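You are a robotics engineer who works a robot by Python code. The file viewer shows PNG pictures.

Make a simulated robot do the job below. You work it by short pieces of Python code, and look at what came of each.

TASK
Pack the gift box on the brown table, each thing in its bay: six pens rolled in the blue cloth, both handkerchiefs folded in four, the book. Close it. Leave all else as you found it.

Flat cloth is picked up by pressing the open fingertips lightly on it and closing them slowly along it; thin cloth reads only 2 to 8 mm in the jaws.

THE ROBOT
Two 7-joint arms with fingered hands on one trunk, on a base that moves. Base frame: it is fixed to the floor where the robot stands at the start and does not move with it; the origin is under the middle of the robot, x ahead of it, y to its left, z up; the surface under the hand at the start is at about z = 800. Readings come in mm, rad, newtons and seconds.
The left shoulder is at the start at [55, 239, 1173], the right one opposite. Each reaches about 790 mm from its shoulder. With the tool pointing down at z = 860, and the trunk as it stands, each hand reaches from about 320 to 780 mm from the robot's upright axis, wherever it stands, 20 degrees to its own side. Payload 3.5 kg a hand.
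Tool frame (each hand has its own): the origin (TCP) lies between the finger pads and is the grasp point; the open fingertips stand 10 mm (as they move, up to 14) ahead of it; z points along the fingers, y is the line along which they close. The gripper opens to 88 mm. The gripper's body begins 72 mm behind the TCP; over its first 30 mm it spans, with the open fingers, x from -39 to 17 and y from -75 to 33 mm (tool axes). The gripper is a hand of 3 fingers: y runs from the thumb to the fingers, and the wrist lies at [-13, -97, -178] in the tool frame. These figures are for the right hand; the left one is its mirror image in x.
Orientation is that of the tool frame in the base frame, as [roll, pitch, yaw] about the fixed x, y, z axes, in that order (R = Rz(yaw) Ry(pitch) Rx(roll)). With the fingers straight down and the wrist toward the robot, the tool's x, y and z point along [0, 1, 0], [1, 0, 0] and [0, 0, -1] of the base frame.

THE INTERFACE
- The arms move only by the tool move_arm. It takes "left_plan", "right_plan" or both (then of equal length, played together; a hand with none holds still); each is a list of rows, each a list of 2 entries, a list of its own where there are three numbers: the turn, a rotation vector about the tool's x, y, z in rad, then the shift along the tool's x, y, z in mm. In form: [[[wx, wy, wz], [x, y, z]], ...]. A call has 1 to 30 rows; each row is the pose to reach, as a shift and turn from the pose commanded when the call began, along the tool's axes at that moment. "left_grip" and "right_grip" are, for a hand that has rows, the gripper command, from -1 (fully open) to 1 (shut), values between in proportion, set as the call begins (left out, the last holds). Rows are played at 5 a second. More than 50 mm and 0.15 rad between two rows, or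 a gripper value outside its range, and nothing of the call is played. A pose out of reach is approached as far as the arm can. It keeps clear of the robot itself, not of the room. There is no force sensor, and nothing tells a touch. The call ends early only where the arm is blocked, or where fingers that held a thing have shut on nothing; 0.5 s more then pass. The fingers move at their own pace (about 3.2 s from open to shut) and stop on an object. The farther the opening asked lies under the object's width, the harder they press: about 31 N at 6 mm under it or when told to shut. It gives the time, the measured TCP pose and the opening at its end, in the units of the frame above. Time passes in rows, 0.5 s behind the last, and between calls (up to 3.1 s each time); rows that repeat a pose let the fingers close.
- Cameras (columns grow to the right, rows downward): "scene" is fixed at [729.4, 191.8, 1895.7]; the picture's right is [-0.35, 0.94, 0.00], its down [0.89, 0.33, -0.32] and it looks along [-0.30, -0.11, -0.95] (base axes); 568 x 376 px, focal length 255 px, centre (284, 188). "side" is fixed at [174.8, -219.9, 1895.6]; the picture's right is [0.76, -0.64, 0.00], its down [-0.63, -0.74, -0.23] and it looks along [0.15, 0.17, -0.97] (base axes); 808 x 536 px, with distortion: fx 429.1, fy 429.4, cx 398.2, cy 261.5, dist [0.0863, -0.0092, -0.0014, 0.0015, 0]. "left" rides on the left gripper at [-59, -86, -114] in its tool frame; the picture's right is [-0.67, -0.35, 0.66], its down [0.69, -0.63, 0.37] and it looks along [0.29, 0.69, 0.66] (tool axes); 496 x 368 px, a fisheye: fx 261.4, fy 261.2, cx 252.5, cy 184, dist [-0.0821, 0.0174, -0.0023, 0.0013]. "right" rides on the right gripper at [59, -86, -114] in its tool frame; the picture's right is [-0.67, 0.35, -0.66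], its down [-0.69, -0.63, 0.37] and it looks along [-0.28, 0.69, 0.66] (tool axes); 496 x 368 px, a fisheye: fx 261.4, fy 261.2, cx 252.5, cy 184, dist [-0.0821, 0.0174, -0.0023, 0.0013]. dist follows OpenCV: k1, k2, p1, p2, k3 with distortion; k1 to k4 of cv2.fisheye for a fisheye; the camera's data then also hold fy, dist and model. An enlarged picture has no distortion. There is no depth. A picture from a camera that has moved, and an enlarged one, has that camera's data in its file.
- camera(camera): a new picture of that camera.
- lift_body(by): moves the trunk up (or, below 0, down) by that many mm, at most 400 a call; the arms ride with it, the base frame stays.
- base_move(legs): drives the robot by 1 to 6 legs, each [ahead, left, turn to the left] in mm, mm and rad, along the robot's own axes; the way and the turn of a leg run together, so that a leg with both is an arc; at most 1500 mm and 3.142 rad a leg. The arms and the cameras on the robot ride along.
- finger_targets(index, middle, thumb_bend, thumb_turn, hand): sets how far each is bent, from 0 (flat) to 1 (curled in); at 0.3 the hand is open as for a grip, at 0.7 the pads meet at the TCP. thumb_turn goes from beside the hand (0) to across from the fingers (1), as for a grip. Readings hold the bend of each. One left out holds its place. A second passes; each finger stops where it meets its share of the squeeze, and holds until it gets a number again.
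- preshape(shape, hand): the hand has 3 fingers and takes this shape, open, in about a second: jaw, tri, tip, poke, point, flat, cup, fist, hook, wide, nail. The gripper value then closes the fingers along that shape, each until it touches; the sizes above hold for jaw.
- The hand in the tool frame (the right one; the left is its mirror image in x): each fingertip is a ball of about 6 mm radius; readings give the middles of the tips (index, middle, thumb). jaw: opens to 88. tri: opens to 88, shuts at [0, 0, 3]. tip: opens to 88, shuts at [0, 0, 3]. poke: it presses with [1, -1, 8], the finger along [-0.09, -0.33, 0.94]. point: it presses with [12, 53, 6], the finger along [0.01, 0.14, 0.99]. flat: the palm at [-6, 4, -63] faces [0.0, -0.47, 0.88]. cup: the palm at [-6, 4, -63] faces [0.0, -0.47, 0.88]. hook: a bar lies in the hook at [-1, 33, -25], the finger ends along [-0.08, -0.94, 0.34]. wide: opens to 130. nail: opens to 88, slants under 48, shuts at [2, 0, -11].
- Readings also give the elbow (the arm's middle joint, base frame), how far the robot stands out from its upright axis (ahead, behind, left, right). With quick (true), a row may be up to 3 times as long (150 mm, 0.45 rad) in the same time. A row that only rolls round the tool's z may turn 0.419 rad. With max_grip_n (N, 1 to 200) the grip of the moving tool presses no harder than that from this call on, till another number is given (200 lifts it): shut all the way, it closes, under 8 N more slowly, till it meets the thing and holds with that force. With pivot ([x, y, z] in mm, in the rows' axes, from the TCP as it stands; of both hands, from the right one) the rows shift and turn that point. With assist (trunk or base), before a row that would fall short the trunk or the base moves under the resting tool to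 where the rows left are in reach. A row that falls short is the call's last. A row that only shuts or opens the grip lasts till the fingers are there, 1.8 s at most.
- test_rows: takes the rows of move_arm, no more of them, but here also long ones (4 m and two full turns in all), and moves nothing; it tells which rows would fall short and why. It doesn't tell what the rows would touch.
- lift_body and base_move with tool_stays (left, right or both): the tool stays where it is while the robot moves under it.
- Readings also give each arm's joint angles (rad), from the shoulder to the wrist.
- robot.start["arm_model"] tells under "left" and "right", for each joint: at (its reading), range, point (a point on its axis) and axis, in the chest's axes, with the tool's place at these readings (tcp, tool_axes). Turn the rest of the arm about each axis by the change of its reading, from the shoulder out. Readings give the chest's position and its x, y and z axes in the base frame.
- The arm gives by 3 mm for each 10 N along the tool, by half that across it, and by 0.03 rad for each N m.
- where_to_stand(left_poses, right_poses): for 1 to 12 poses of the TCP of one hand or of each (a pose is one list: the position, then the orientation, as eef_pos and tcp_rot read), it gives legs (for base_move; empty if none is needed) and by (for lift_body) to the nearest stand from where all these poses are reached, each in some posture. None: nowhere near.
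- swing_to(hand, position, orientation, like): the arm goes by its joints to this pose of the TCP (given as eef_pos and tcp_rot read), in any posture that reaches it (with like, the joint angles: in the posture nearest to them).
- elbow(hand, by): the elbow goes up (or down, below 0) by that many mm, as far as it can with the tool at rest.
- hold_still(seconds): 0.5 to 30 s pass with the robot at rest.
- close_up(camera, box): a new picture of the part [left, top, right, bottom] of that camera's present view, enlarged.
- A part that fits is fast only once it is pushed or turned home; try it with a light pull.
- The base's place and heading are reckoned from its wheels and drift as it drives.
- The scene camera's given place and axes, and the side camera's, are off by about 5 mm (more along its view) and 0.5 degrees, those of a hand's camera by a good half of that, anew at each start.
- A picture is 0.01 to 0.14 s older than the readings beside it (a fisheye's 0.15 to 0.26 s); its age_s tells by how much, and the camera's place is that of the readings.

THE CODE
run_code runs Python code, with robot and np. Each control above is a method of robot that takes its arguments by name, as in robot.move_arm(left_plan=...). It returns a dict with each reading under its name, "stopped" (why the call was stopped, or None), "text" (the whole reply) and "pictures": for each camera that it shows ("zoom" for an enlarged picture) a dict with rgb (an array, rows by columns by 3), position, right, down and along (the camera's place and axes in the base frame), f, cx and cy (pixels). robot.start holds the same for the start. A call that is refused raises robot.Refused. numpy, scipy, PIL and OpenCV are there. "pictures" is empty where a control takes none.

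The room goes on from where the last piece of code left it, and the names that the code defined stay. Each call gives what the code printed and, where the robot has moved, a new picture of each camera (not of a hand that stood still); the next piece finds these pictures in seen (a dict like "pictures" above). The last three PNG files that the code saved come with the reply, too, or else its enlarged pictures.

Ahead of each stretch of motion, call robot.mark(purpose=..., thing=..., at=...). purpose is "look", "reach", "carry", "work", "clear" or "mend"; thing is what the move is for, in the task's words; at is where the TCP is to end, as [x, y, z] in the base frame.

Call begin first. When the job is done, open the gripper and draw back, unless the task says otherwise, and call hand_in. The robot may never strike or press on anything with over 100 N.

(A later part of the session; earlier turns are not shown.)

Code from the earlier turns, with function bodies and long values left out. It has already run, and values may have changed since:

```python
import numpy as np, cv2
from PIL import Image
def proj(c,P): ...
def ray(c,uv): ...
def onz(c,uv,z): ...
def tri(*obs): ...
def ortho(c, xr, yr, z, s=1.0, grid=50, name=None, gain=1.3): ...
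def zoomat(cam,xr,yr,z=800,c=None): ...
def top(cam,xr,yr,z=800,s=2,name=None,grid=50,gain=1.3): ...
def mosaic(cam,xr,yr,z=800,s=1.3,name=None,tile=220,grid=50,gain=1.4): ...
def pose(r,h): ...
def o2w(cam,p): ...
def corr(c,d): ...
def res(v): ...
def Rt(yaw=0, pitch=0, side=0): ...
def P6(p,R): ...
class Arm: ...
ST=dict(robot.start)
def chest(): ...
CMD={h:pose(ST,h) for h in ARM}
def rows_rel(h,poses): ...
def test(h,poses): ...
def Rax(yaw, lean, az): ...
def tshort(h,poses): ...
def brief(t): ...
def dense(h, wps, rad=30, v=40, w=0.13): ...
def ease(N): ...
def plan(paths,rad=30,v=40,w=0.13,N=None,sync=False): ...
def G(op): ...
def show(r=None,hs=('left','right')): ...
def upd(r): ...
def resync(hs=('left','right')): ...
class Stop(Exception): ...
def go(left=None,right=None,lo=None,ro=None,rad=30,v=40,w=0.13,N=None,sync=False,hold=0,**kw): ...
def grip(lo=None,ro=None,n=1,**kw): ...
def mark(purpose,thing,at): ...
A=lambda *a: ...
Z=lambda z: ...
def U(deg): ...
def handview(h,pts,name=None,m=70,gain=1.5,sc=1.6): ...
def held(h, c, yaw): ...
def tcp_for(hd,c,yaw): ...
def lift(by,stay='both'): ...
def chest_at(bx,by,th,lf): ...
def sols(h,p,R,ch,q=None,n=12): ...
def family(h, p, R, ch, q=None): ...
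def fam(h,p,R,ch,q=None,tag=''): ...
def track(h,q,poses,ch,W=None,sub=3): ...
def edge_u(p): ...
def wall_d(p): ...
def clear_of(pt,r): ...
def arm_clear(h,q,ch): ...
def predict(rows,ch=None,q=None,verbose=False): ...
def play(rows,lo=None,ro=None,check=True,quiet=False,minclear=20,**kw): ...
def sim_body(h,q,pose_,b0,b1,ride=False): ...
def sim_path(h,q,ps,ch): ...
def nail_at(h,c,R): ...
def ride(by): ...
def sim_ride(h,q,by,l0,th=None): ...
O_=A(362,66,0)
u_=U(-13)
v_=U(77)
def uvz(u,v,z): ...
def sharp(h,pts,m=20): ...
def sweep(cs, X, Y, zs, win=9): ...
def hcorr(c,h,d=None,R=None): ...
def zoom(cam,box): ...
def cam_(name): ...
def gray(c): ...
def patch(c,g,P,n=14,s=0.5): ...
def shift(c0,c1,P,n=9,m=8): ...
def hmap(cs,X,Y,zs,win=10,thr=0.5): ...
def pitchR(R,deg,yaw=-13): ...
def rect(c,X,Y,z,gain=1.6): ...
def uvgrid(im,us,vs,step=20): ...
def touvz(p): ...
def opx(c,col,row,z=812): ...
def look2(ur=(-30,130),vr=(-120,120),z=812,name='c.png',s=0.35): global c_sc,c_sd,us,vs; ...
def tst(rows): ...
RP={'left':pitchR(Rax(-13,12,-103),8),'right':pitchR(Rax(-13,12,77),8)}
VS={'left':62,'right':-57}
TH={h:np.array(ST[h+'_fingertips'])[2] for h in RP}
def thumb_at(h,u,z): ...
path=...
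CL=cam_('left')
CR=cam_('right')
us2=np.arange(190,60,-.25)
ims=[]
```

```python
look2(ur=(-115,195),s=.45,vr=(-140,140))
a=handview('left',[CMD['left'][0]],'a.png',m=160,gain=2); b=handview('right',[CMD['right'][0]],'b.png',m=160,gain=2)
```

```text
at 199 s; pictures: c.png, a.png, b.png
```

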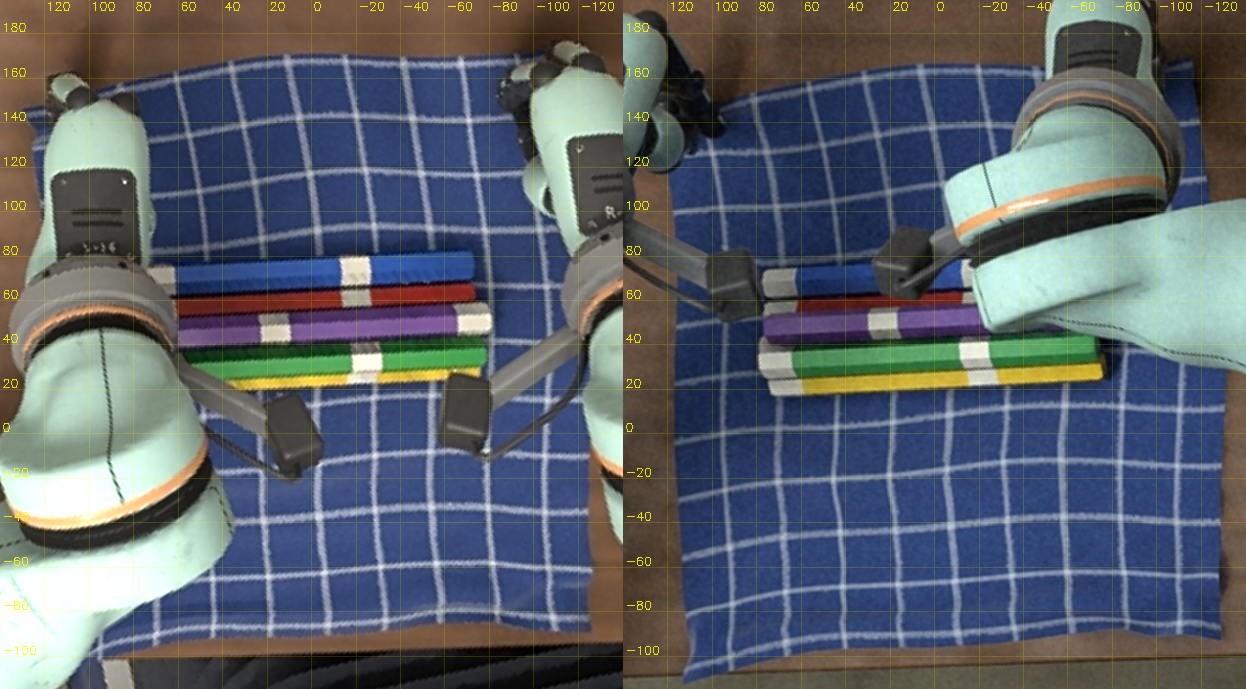

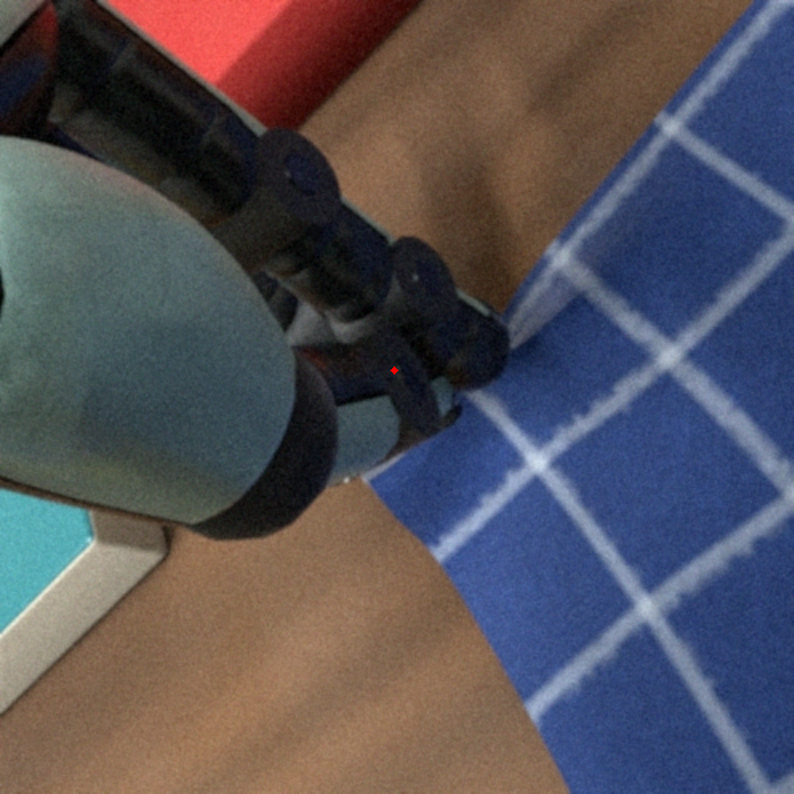

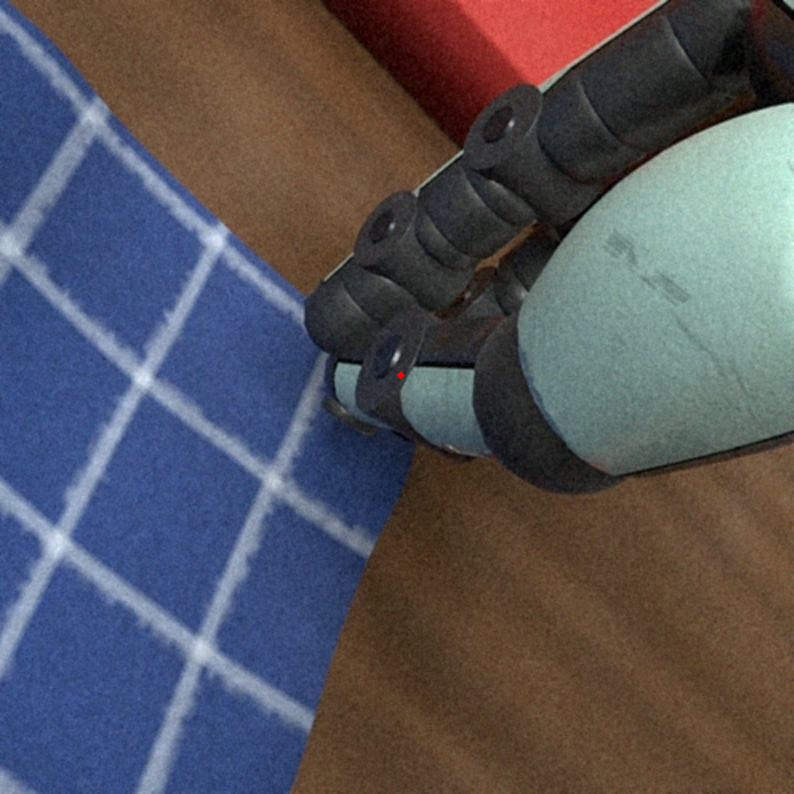

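```python
mark('mend','far hem of the blue cloth (right hand)',uvz(156,-92,809))
go(right=[(uvz(156,-92,822),Rt(-11,3),4),(uvz(156,-92,808.8),None,5)],ro=20)
go(right=[(uvz(164,-92,808.8),None)],ro=0,N=5,hold=2,max_grip_n=7)
mark('work','blue cloth: far flap over the pens',uvz(147,-92,830))
try: go(right=[(uvz(150,-92,830),None,7)],max_grip_n=15)
except Stop as e: print(e)
look2(ur=(-115,195),s=.45,vr=(-140,140))
b=handview('right',[CMD['right'][0]],'b.png',m=160,gain=2)
```

```text
right p [492.8 -59.3 810.9] err [-0.5 -0.6  2.1] rot 0.0 open 20.3 elbow [241.0, -297.0, 945.0] q [0.72, 0.35, -0.88, 1.72, 0.63, -1.89, 1.84] 
    tips [[510.1, -57.4, 807.6], [506.5, -70.8, 807.6], [476.1, -55.7, 808.3]]
t 200.1 stopped None chest [4.3, 0.3, 1177.8]
right p [500.5 -60.3 810.8] err [-0.6  0.2  2. ] rot 0.002 open 0.0 elbow [245.0, -297.0, 948.0] q [0.74, 0.35, -0.87, 1.69, 0.64, -1.87, 1.82] 
    tips [[501.8, -55.8, 807.1], [498.4, -68.4, 806.9], [495.9, -60.0, 807.8]]
t 202.8 stopped None chest [4.1, 0.4, 1177.7]
right p [487.5 -57.6 830.4] err [ 0.  -0.2  0.4] rot 0.003 open 0.0 elbow [241.0, -296.0, 945.0] q [0.72, 0.34, -0.85, 1.78, 0.68, -1.99, 1.86] 
    tips [[489.7, -53.4, 827.5], [487.5, -66.5, 826.9], [482.9, -58.1, 826.7]]
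t 204.1 stopped None chest [4.9, 0.2, 1178.0]
at 205 s; pictures: scene, side, c.png, b.png
```

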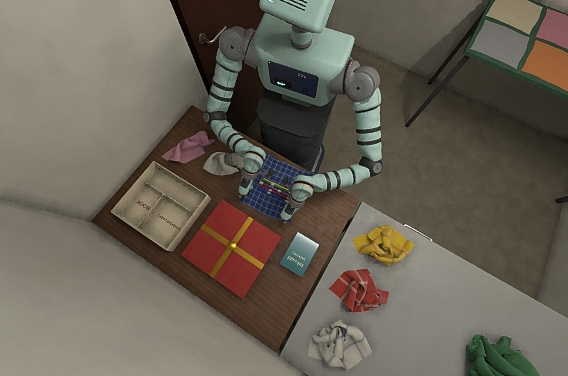

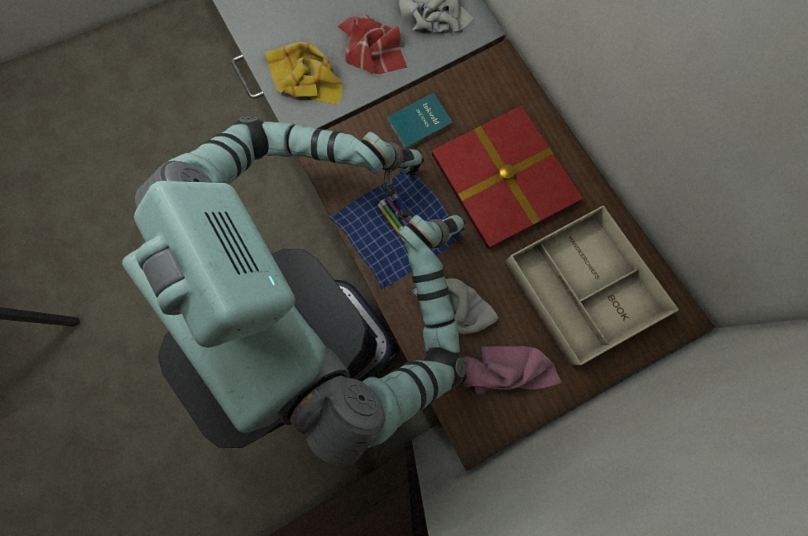

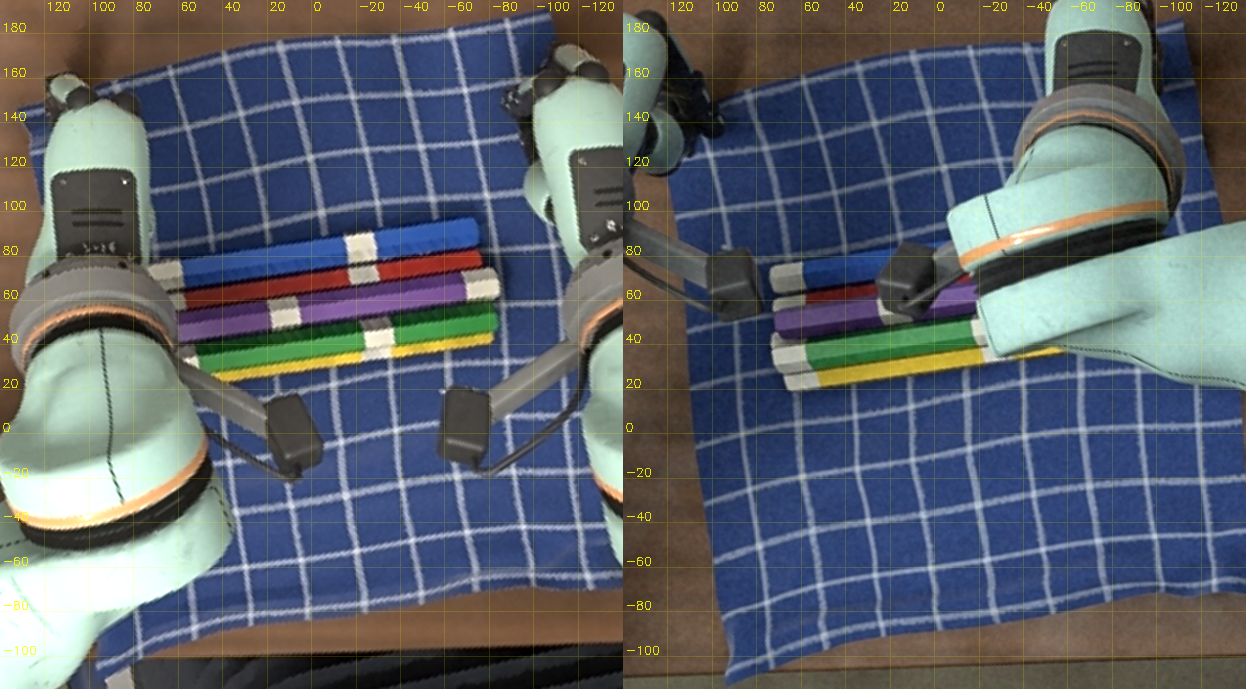

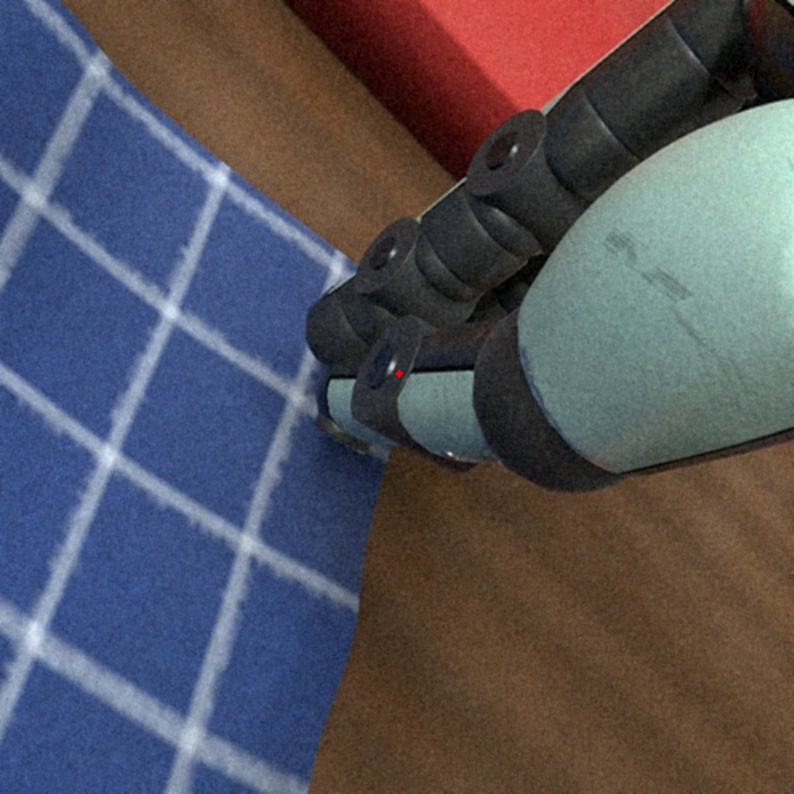

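```python
mark('mend','far hem of the blue cloth (right hand)',uvz(167,-84,808))
go(right=[(uvz(167,-84,822),Rt(-6,-0.7),5),(uvz(167,-84,808.2),None,5)],ro=22)
print(touvz(pose(ST,'right')[0]))
go(right=[(uvz(170,-84,808.2),None)],ro=0,N=5,hold=2,max_grip_n=7)
mark('work','blue cloth: far flap over the pens',uvz(155,-84,830))
try: go(right=[(uvz(158,-86,830),None,7)],max_grip_n=15)
except Stop as e: print(e)
look2(ur=(-115,195),s=.45,vr=(-140,140))
b=handview('right',[CMD['right'][0]],'b.png',m=160,gain=2)
```

```text
right p [506.  -53.4 810. ] err [0.2 0.  1.8] rot 0.005 open 23.0 elbow [255.0, -296.0, 957.0] q [0.77, 0.35, -0.86, 1.65, 0.72, -1.8, 1.71] 
    tips [[522.0, -49.2, 806.8], [522.6, -64.2, 807.2], [489.0, -51.8, 808.5]]
t 208.1 stopped None chest [4.5, 0.3, 1178.0]
[167.2 -83.9 810. ]
right p [508.3 -53.9 809.7] err [-0.4  0.2  1.5] rot 0.005 open 0.0 elbow [256.0, -296.0, 958.0] q [0.78, 0.35, -0.86, 1.64, 0.72, -1.8, 1.7] 
    tips [[510.0, -49.5, 806.3], [503.9, -62.4, 807.0], [505.3, -54.5, 807.4]]
t 211.4 stopped None chest [4.5, 0.3, 1177.9]
right p [497.  -53.2 830.2] err [0.4 0.1 0.2] rot 0.005 open 0.0 elbow [253.0, -296.0, 955.0] q [0.76, 0.35, -0.82, 1.72, 0.77, -1.92, 1.74] 
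    tips [[498.5, -45.4, 827.6], [493.8, -61.3, 826.8], [497.7, -52.9, 828.5]]
t 212.9 stopped None chest [5.0, 0.3, 1177.9]
at 213 s; pictures: scene, right, side, c.png, b.png
```

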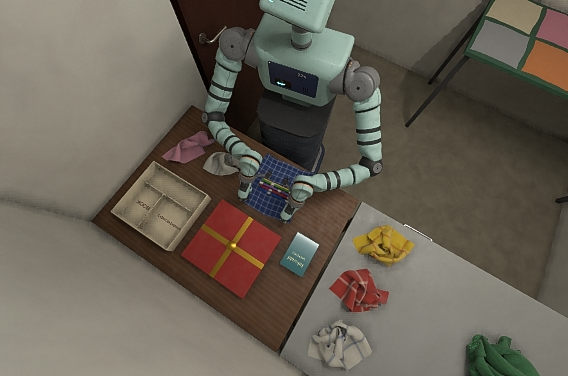

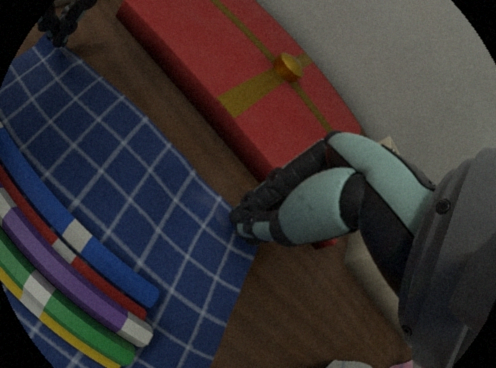

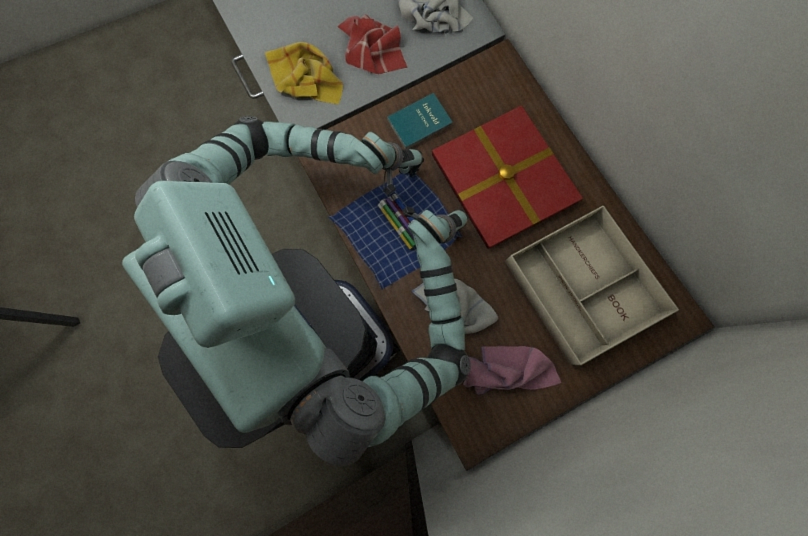

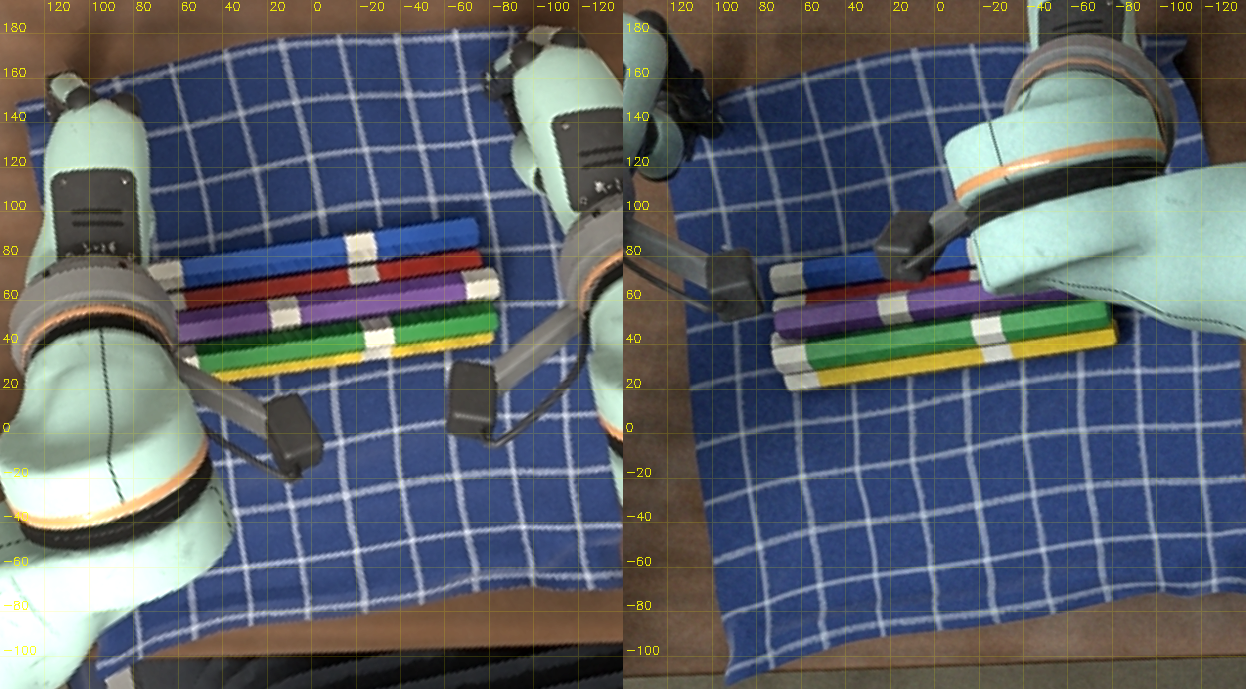

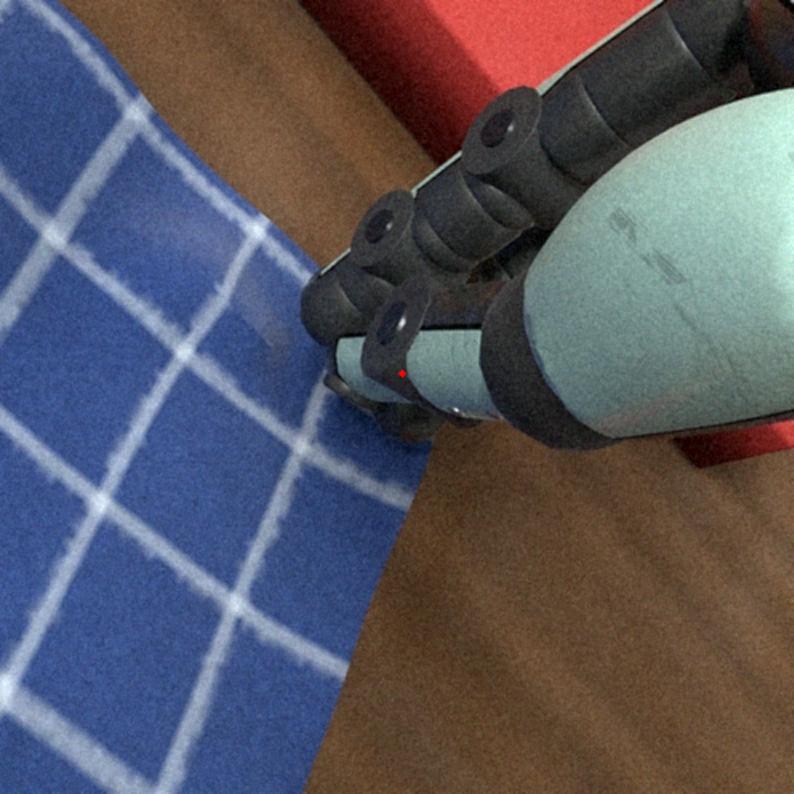

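```python
try: go(left=[(uvz(126,100,846),None,7)],right=[(uvz(150,-87,846),None,7)])
except Stop as e: print(e)
look2(ur=(-115,195),s=.45,vr=(-140,140))
a=handview('left',[CMD['left'][0]],'a.png',m=260,gain=2); b=handview('right',[CMD['right'][0]],'b.png',m=260,gain=2)
```

```text
left p [507.2 135.6 845.7] err [-0.1  0.5 -0.3] rot 0.0 open 0.0 elbow [237.0, 390.0, 982.0] q [0.68, 0.69, -0.71, 1.89, 0.91, -1.57, 1.27] 
    tips [[506.3, 129.9, 842.8], [512.2, 146.2, 842.0], [506.1, 139.7, 846.6]]
right p [488.3 -52.8 846. ] err [-0.3 -0.3  0. ] rot 0.006 open 0.0 elbow [253.0, -297.0, 954.0] q [0.76, 0.35, -0.81, 1.78, 0.82, -2.0, 1.78] 
    tips [[492.0, -45.9, 842.0], [486.9, -62.9, 842.7], [486.9, -53.8, 845.6]]
t 214.9 stopped None chest [5.0, 0.3, 1177.6]
at 215 s; pictures: scene, right, left, side, c.png, a.png, b.png
```

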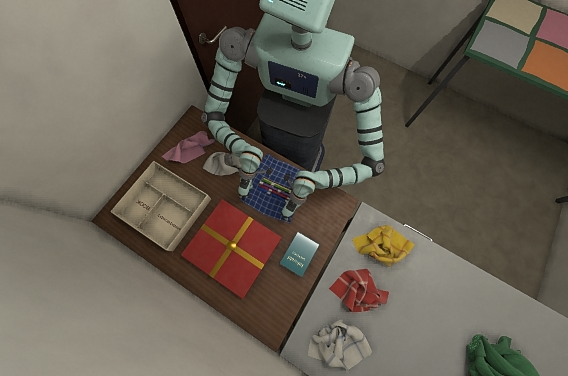

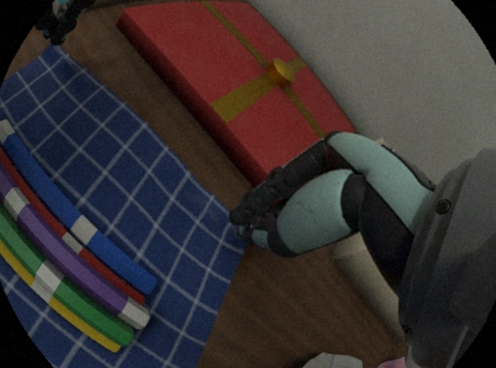

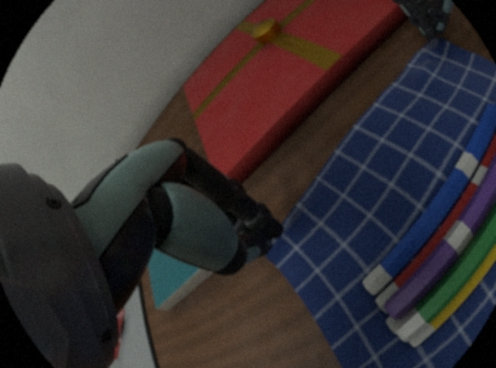

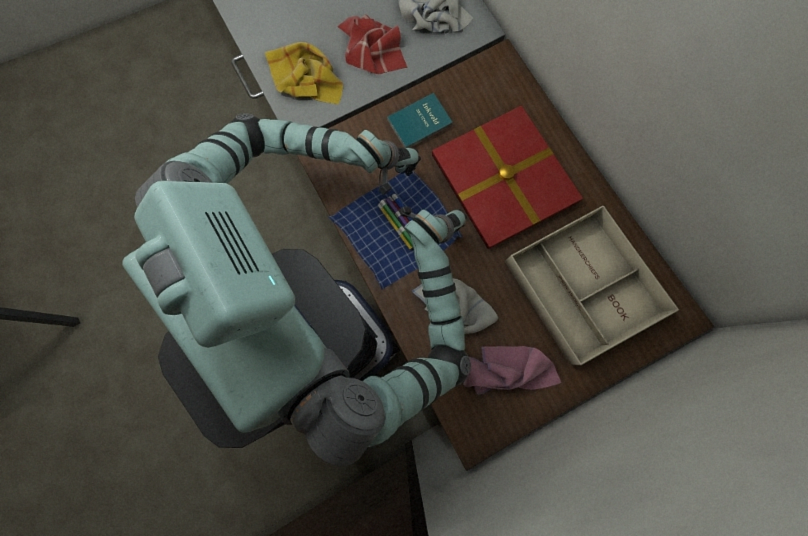

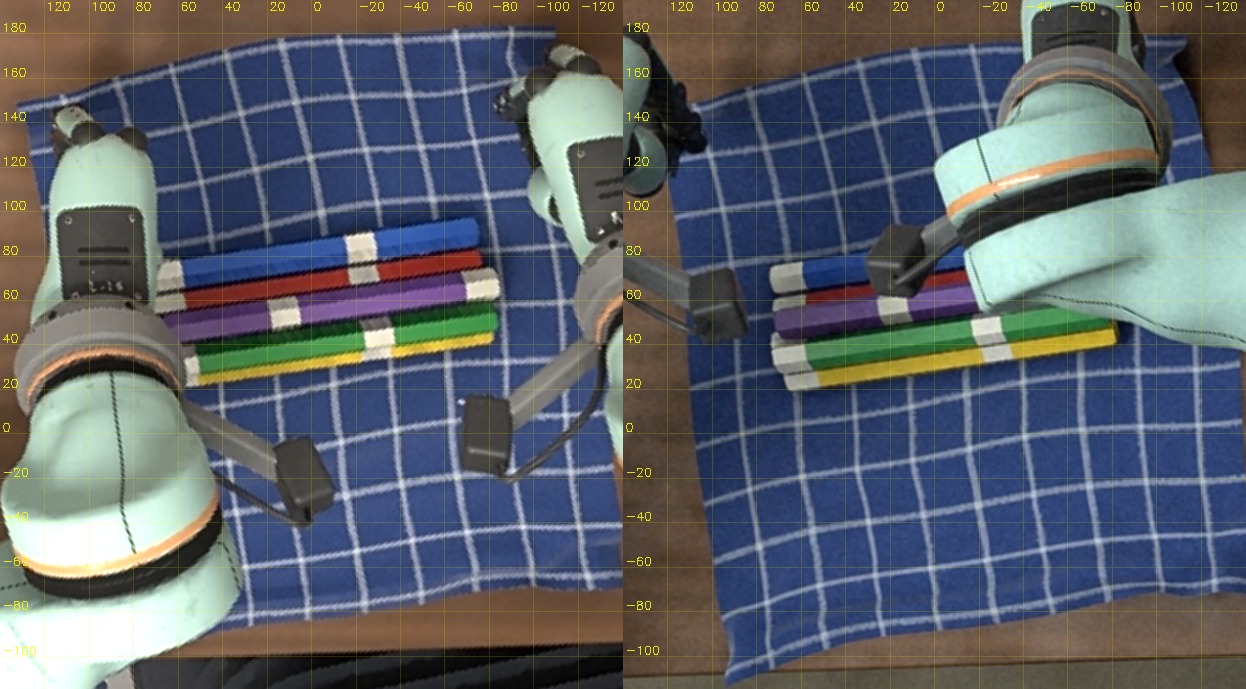

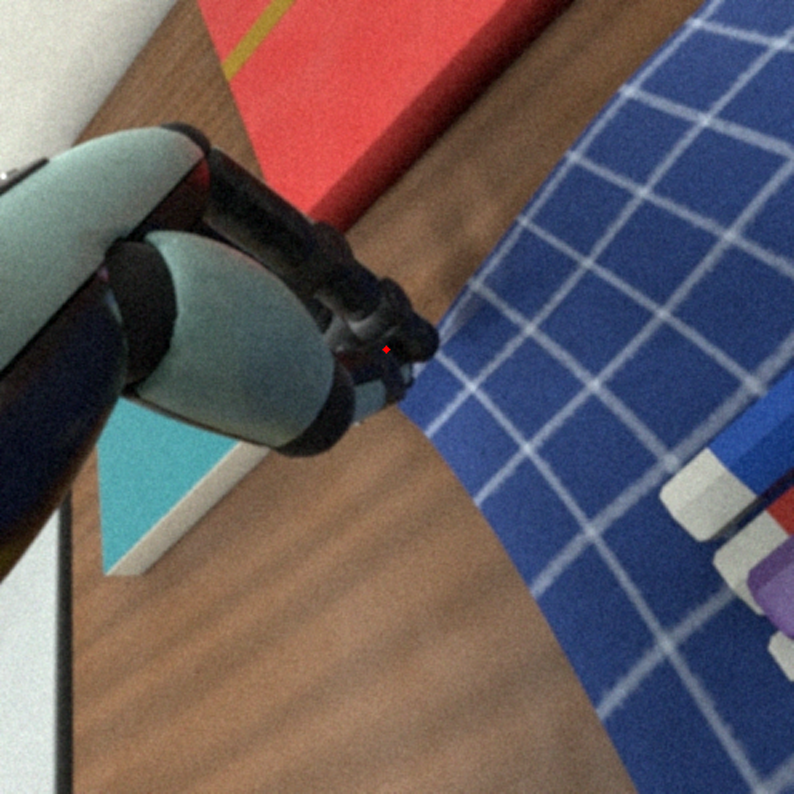

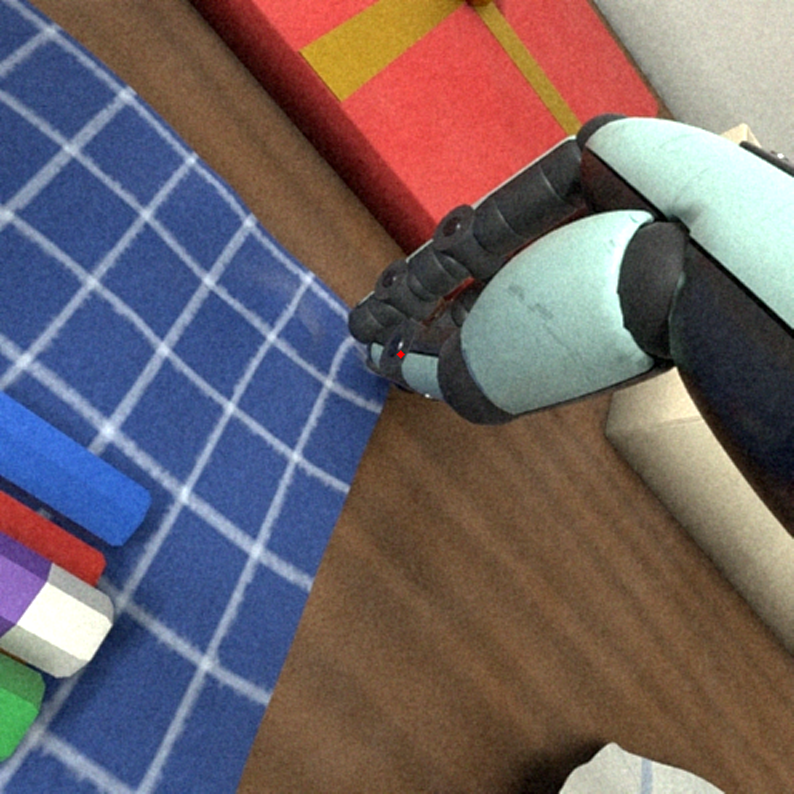

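```python
O_=uvz(58,-3,0); YW=-5.7; u_=U(YW); v_=U(YW+90)
RP={'left':pitchR(Rax(YW,12,YW-90),8,YW),'right':pitchR(Rax(YW,12,YW+90),8,YW)}; VS={'left':60,'right':-58}
TH={'left':A(0,-20,3),'right':A(0,-20,2)}
mark('mend','pens: slide the stack on the cloth',thumb_at('left',19,809))
go(left=[(thumb_at('left',46,840),RP['left'],15),(thumb_at('left',44,809.5),None,8),(thumb_at('left',19,809.5),None,5)],right=[(thumb_at('right',46,840),RP['right'],15),(thumb_at('right',44,809.9),None,8),(thumb_at('right',19,809.9),None,5)],sync=True,rad=3,lo=26,ro=26)
mark('reach','far hem of the blue cloth',uvz(80,100,828))
go(left=[(thumb_at('left',35,822),None,10),(uvz(78,98,828),Rt(YW),20)],right=[(thumb_at('right',35,822),None,10),(uvz(84,-94,828),Rt(YW),20)],sync=True)
look2(ur=(-180,130),s=.45,vr=(-140,140))
def handuv(ur,vl,vr_,z=801.5,name='a.png'):
    us2=np.arange(ur[1],ur[0],-.25); ims=[]
    for h,w in(('left',vl),('right',vr_)):
        vs2=np.arange(w[1],w[0],-.25); UU,VV=np.meshgrid(us2,vs2,indexing='ij'); ims.append(uvgrid(rect(cam_(h),O_[0]+UU*u_[0]+VV*v_[0],O_[1]+UU*u_[1]+VV*v_[1],z),us2,vs2))
    Image.fromarray(np.hstack(ims)).save(name)
handuv((0,130),(20,140),(-140,-20))
```

```text
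left p [462.  106.4 814.9] err [-0.1 -0.1 -0.3] rot 0.005 open 26.1 elbow [171.0, 393.0, 939.0] q [0.42, 0.64, -0.71, 2.02, 0.56, -1.31, 1.37] 
    tips [[480.7, 98.3, 815.9], [482.2, 112.8, 813.0], [443.7, 108.2, 810.3]]
right p [450.1 -12.  814.2] err [-0.3 -0.1 -0.4] rot 0.005 open 25.4 elbow [214.0, -311.0, 928.0] q [0.62, 0.37, -0.97, 1.89, 0.44, -1.68, 1.87] 
    tips [[469.7, -8.7, 814.1], [467.9, -22.5, 811.2], [431.6, -9.2, 810.4]]
t 217.9 stopped None chest [4.7, 0.3, 1177.5]
left p [504.7 139.8 828. ] err [-0.5  0.   0. ] rot 0.004 open 26.1 elbow [228.0, 383.0, 969.0] q [0.63, 0.65, -0.71, 1.87, 0.83, -1.59, 1.34] 
    tips [[523.4, 132.2, 825.0], [524.5, 147.0, 825.2], [486.0, 142.0, 826.1]]
right p [491.4 -51.5 828.2] err [-0.7  0.3  0.2] rot 0.005 open 25.4 elbow [251.0, -299.0, 953.0] q [0.75, 0.36, -0.84, 1.74, 0.76, -1.91, 1.74] 
    tips [[510.7, -48.7, 824.4], [508.6, -62.8, 824.5], [472.5, -49.1, 826.9]]
t 219.5 stopped None chest [5.0, 0.3, 1177.6]
at 219 s; pictures: scene, right, left, side, c.png, a.png
```

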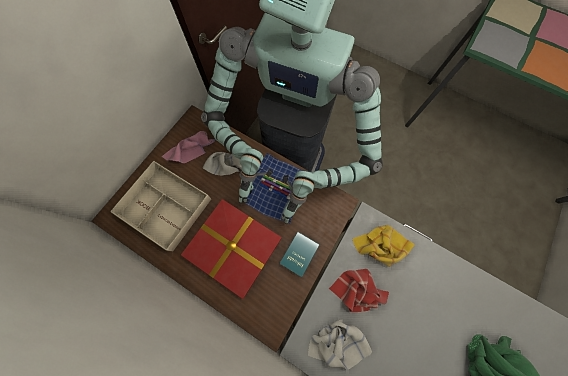

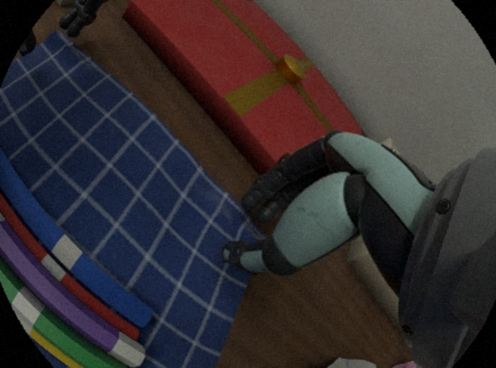

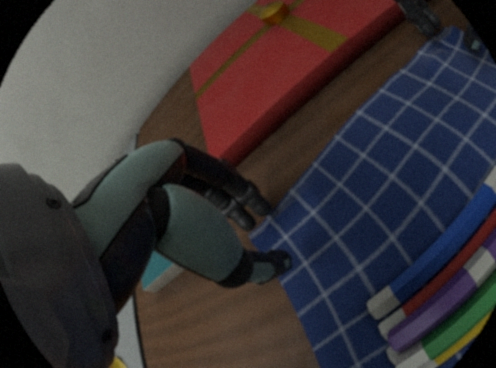

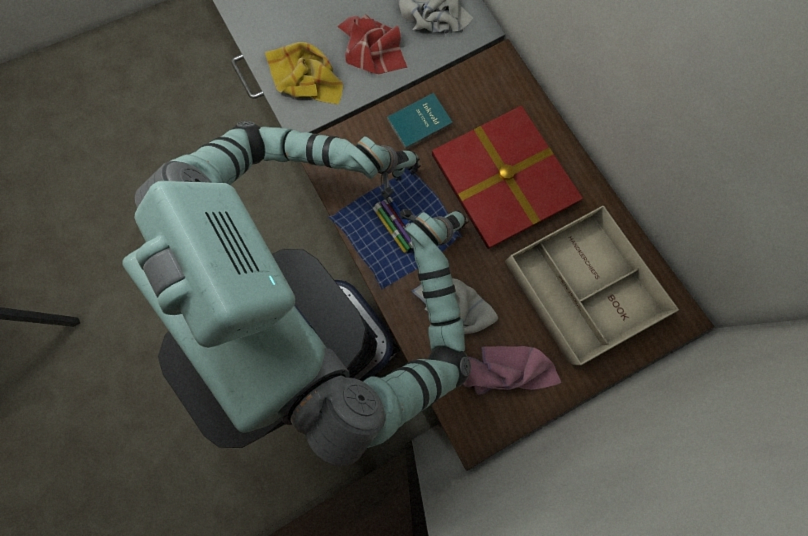

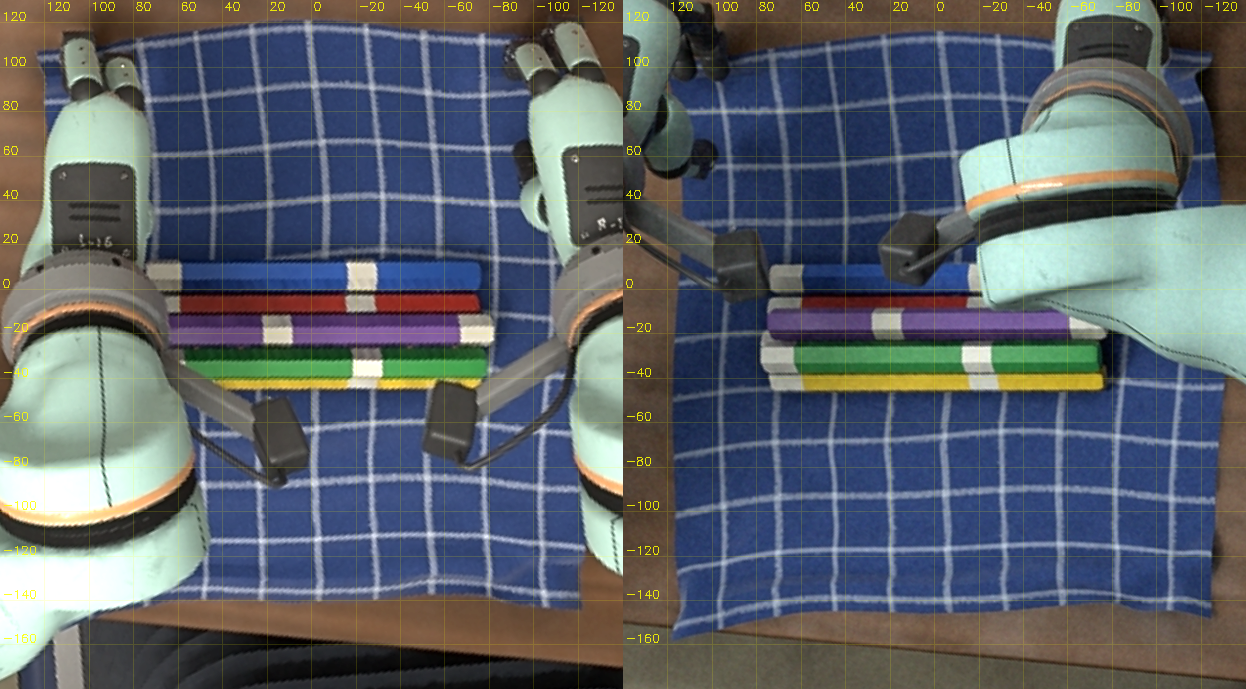

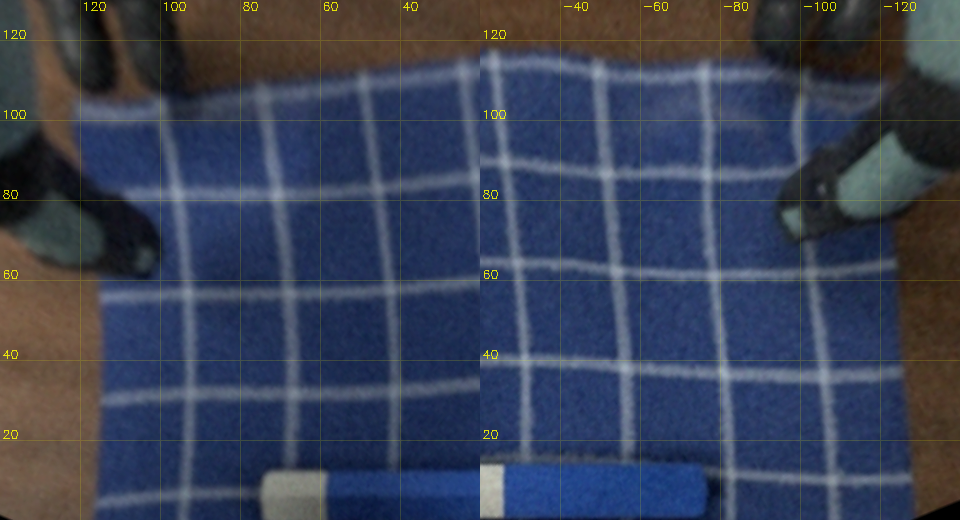

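```python
import inspect
show()
```

```text
left p [504.7 139.8 828. ] err [-0.5  0.   0. ] rot 0.004 open 26.1 elbow [228.0, 383.0, 969.0] q [0.63, 0.65, -0.71, 1.87, 0.83, -1.59, 1.34] 
    tips [[523.4, 132.2, 825.0], [524.5, 147.0, 825.2], [486.0, 142.0, 826.1]]
right p [491.4 -51.5 828.2] err [-0.7  0.3  0.2] rot 0.005 open 25.4 elbow [251.0, -299.0, 953.0] q [0.75, 0.36, -0.84, 1.74, 0.76, -1.91, 1.74] 
    tips [[510.7, -48.7, 824.4], [508.6, -62.8, 824.5], [472.5, -49.1, 826.9]]
t 219.5 stopped None chest [5.0, 0.3, 1177.6]
at 219 s; pictures: none, as the robot has not moved
```

```python
from PIL import Image
for c in ['scene','side','left']:
    p=robot.camera(camera=c)['pictures'][c]
    im=Image.fromarray(p['rgb']); im=im.resize((im.width*2,im.height*2),Image.LANCZOS); im.save(f'{c}.png')
```

```text
at 219 s; pictures: scene.png, side.png, left.png
```

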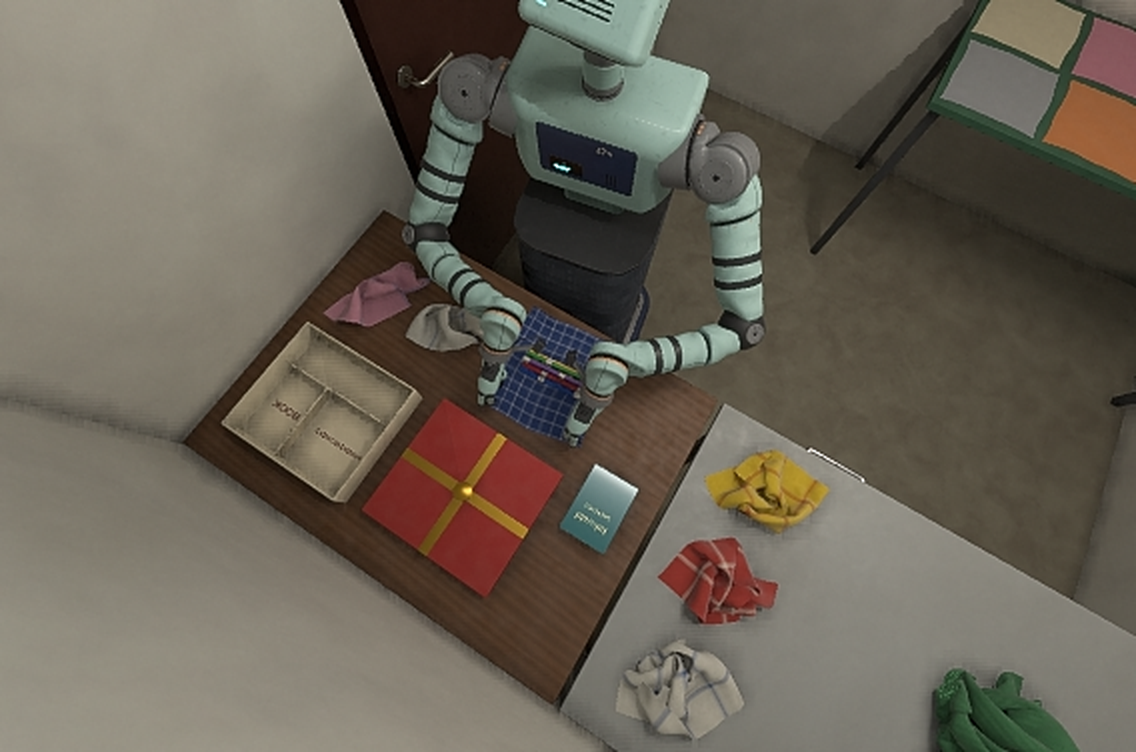

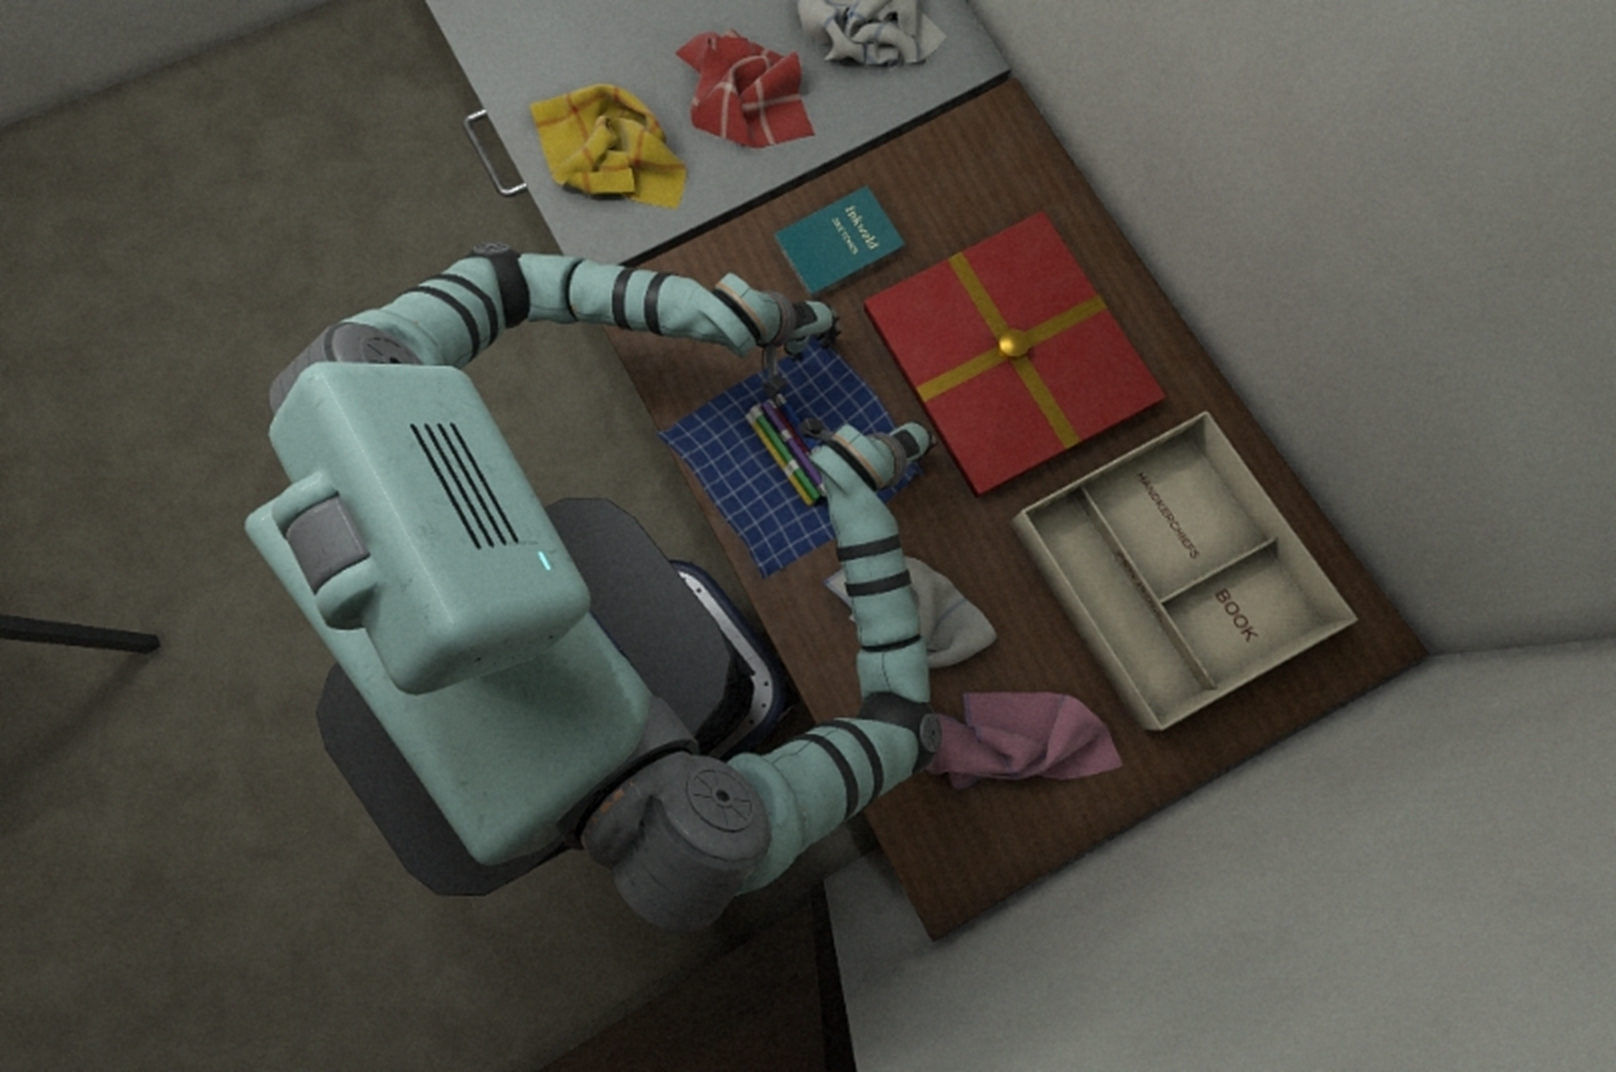

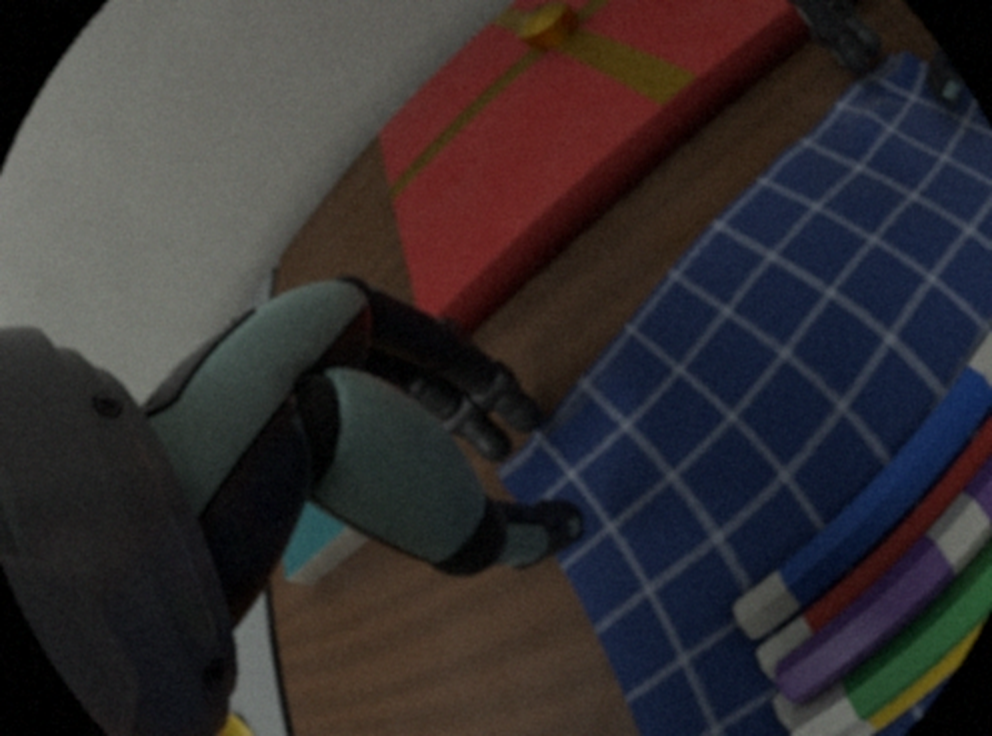

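```python
handuv((30,135),(50,135),(-135,-50))
look2((-170,130),(-140,140),z=802,s=0.45)
for h in ('left','right'):
    print(h,[np.round(touvz(t),1) for t in ST[h+'_fingertips']] if h+'_fingertips' in ST else [k for k in ST if k.startswith(h)])
```

```text
left [array([-418.3,  -72.5,    3. ]), array([-403.5,  -71.5,    2.8]), array([-408.6, -110. ,    1.9])]
right [array([-408.1,  -71.9,    3.7]), array([-422.2,  -74.1,    3.6]), array([-408.3, -110.1,    1.4])]
at 219 s; pictures: a.png, c.png
```

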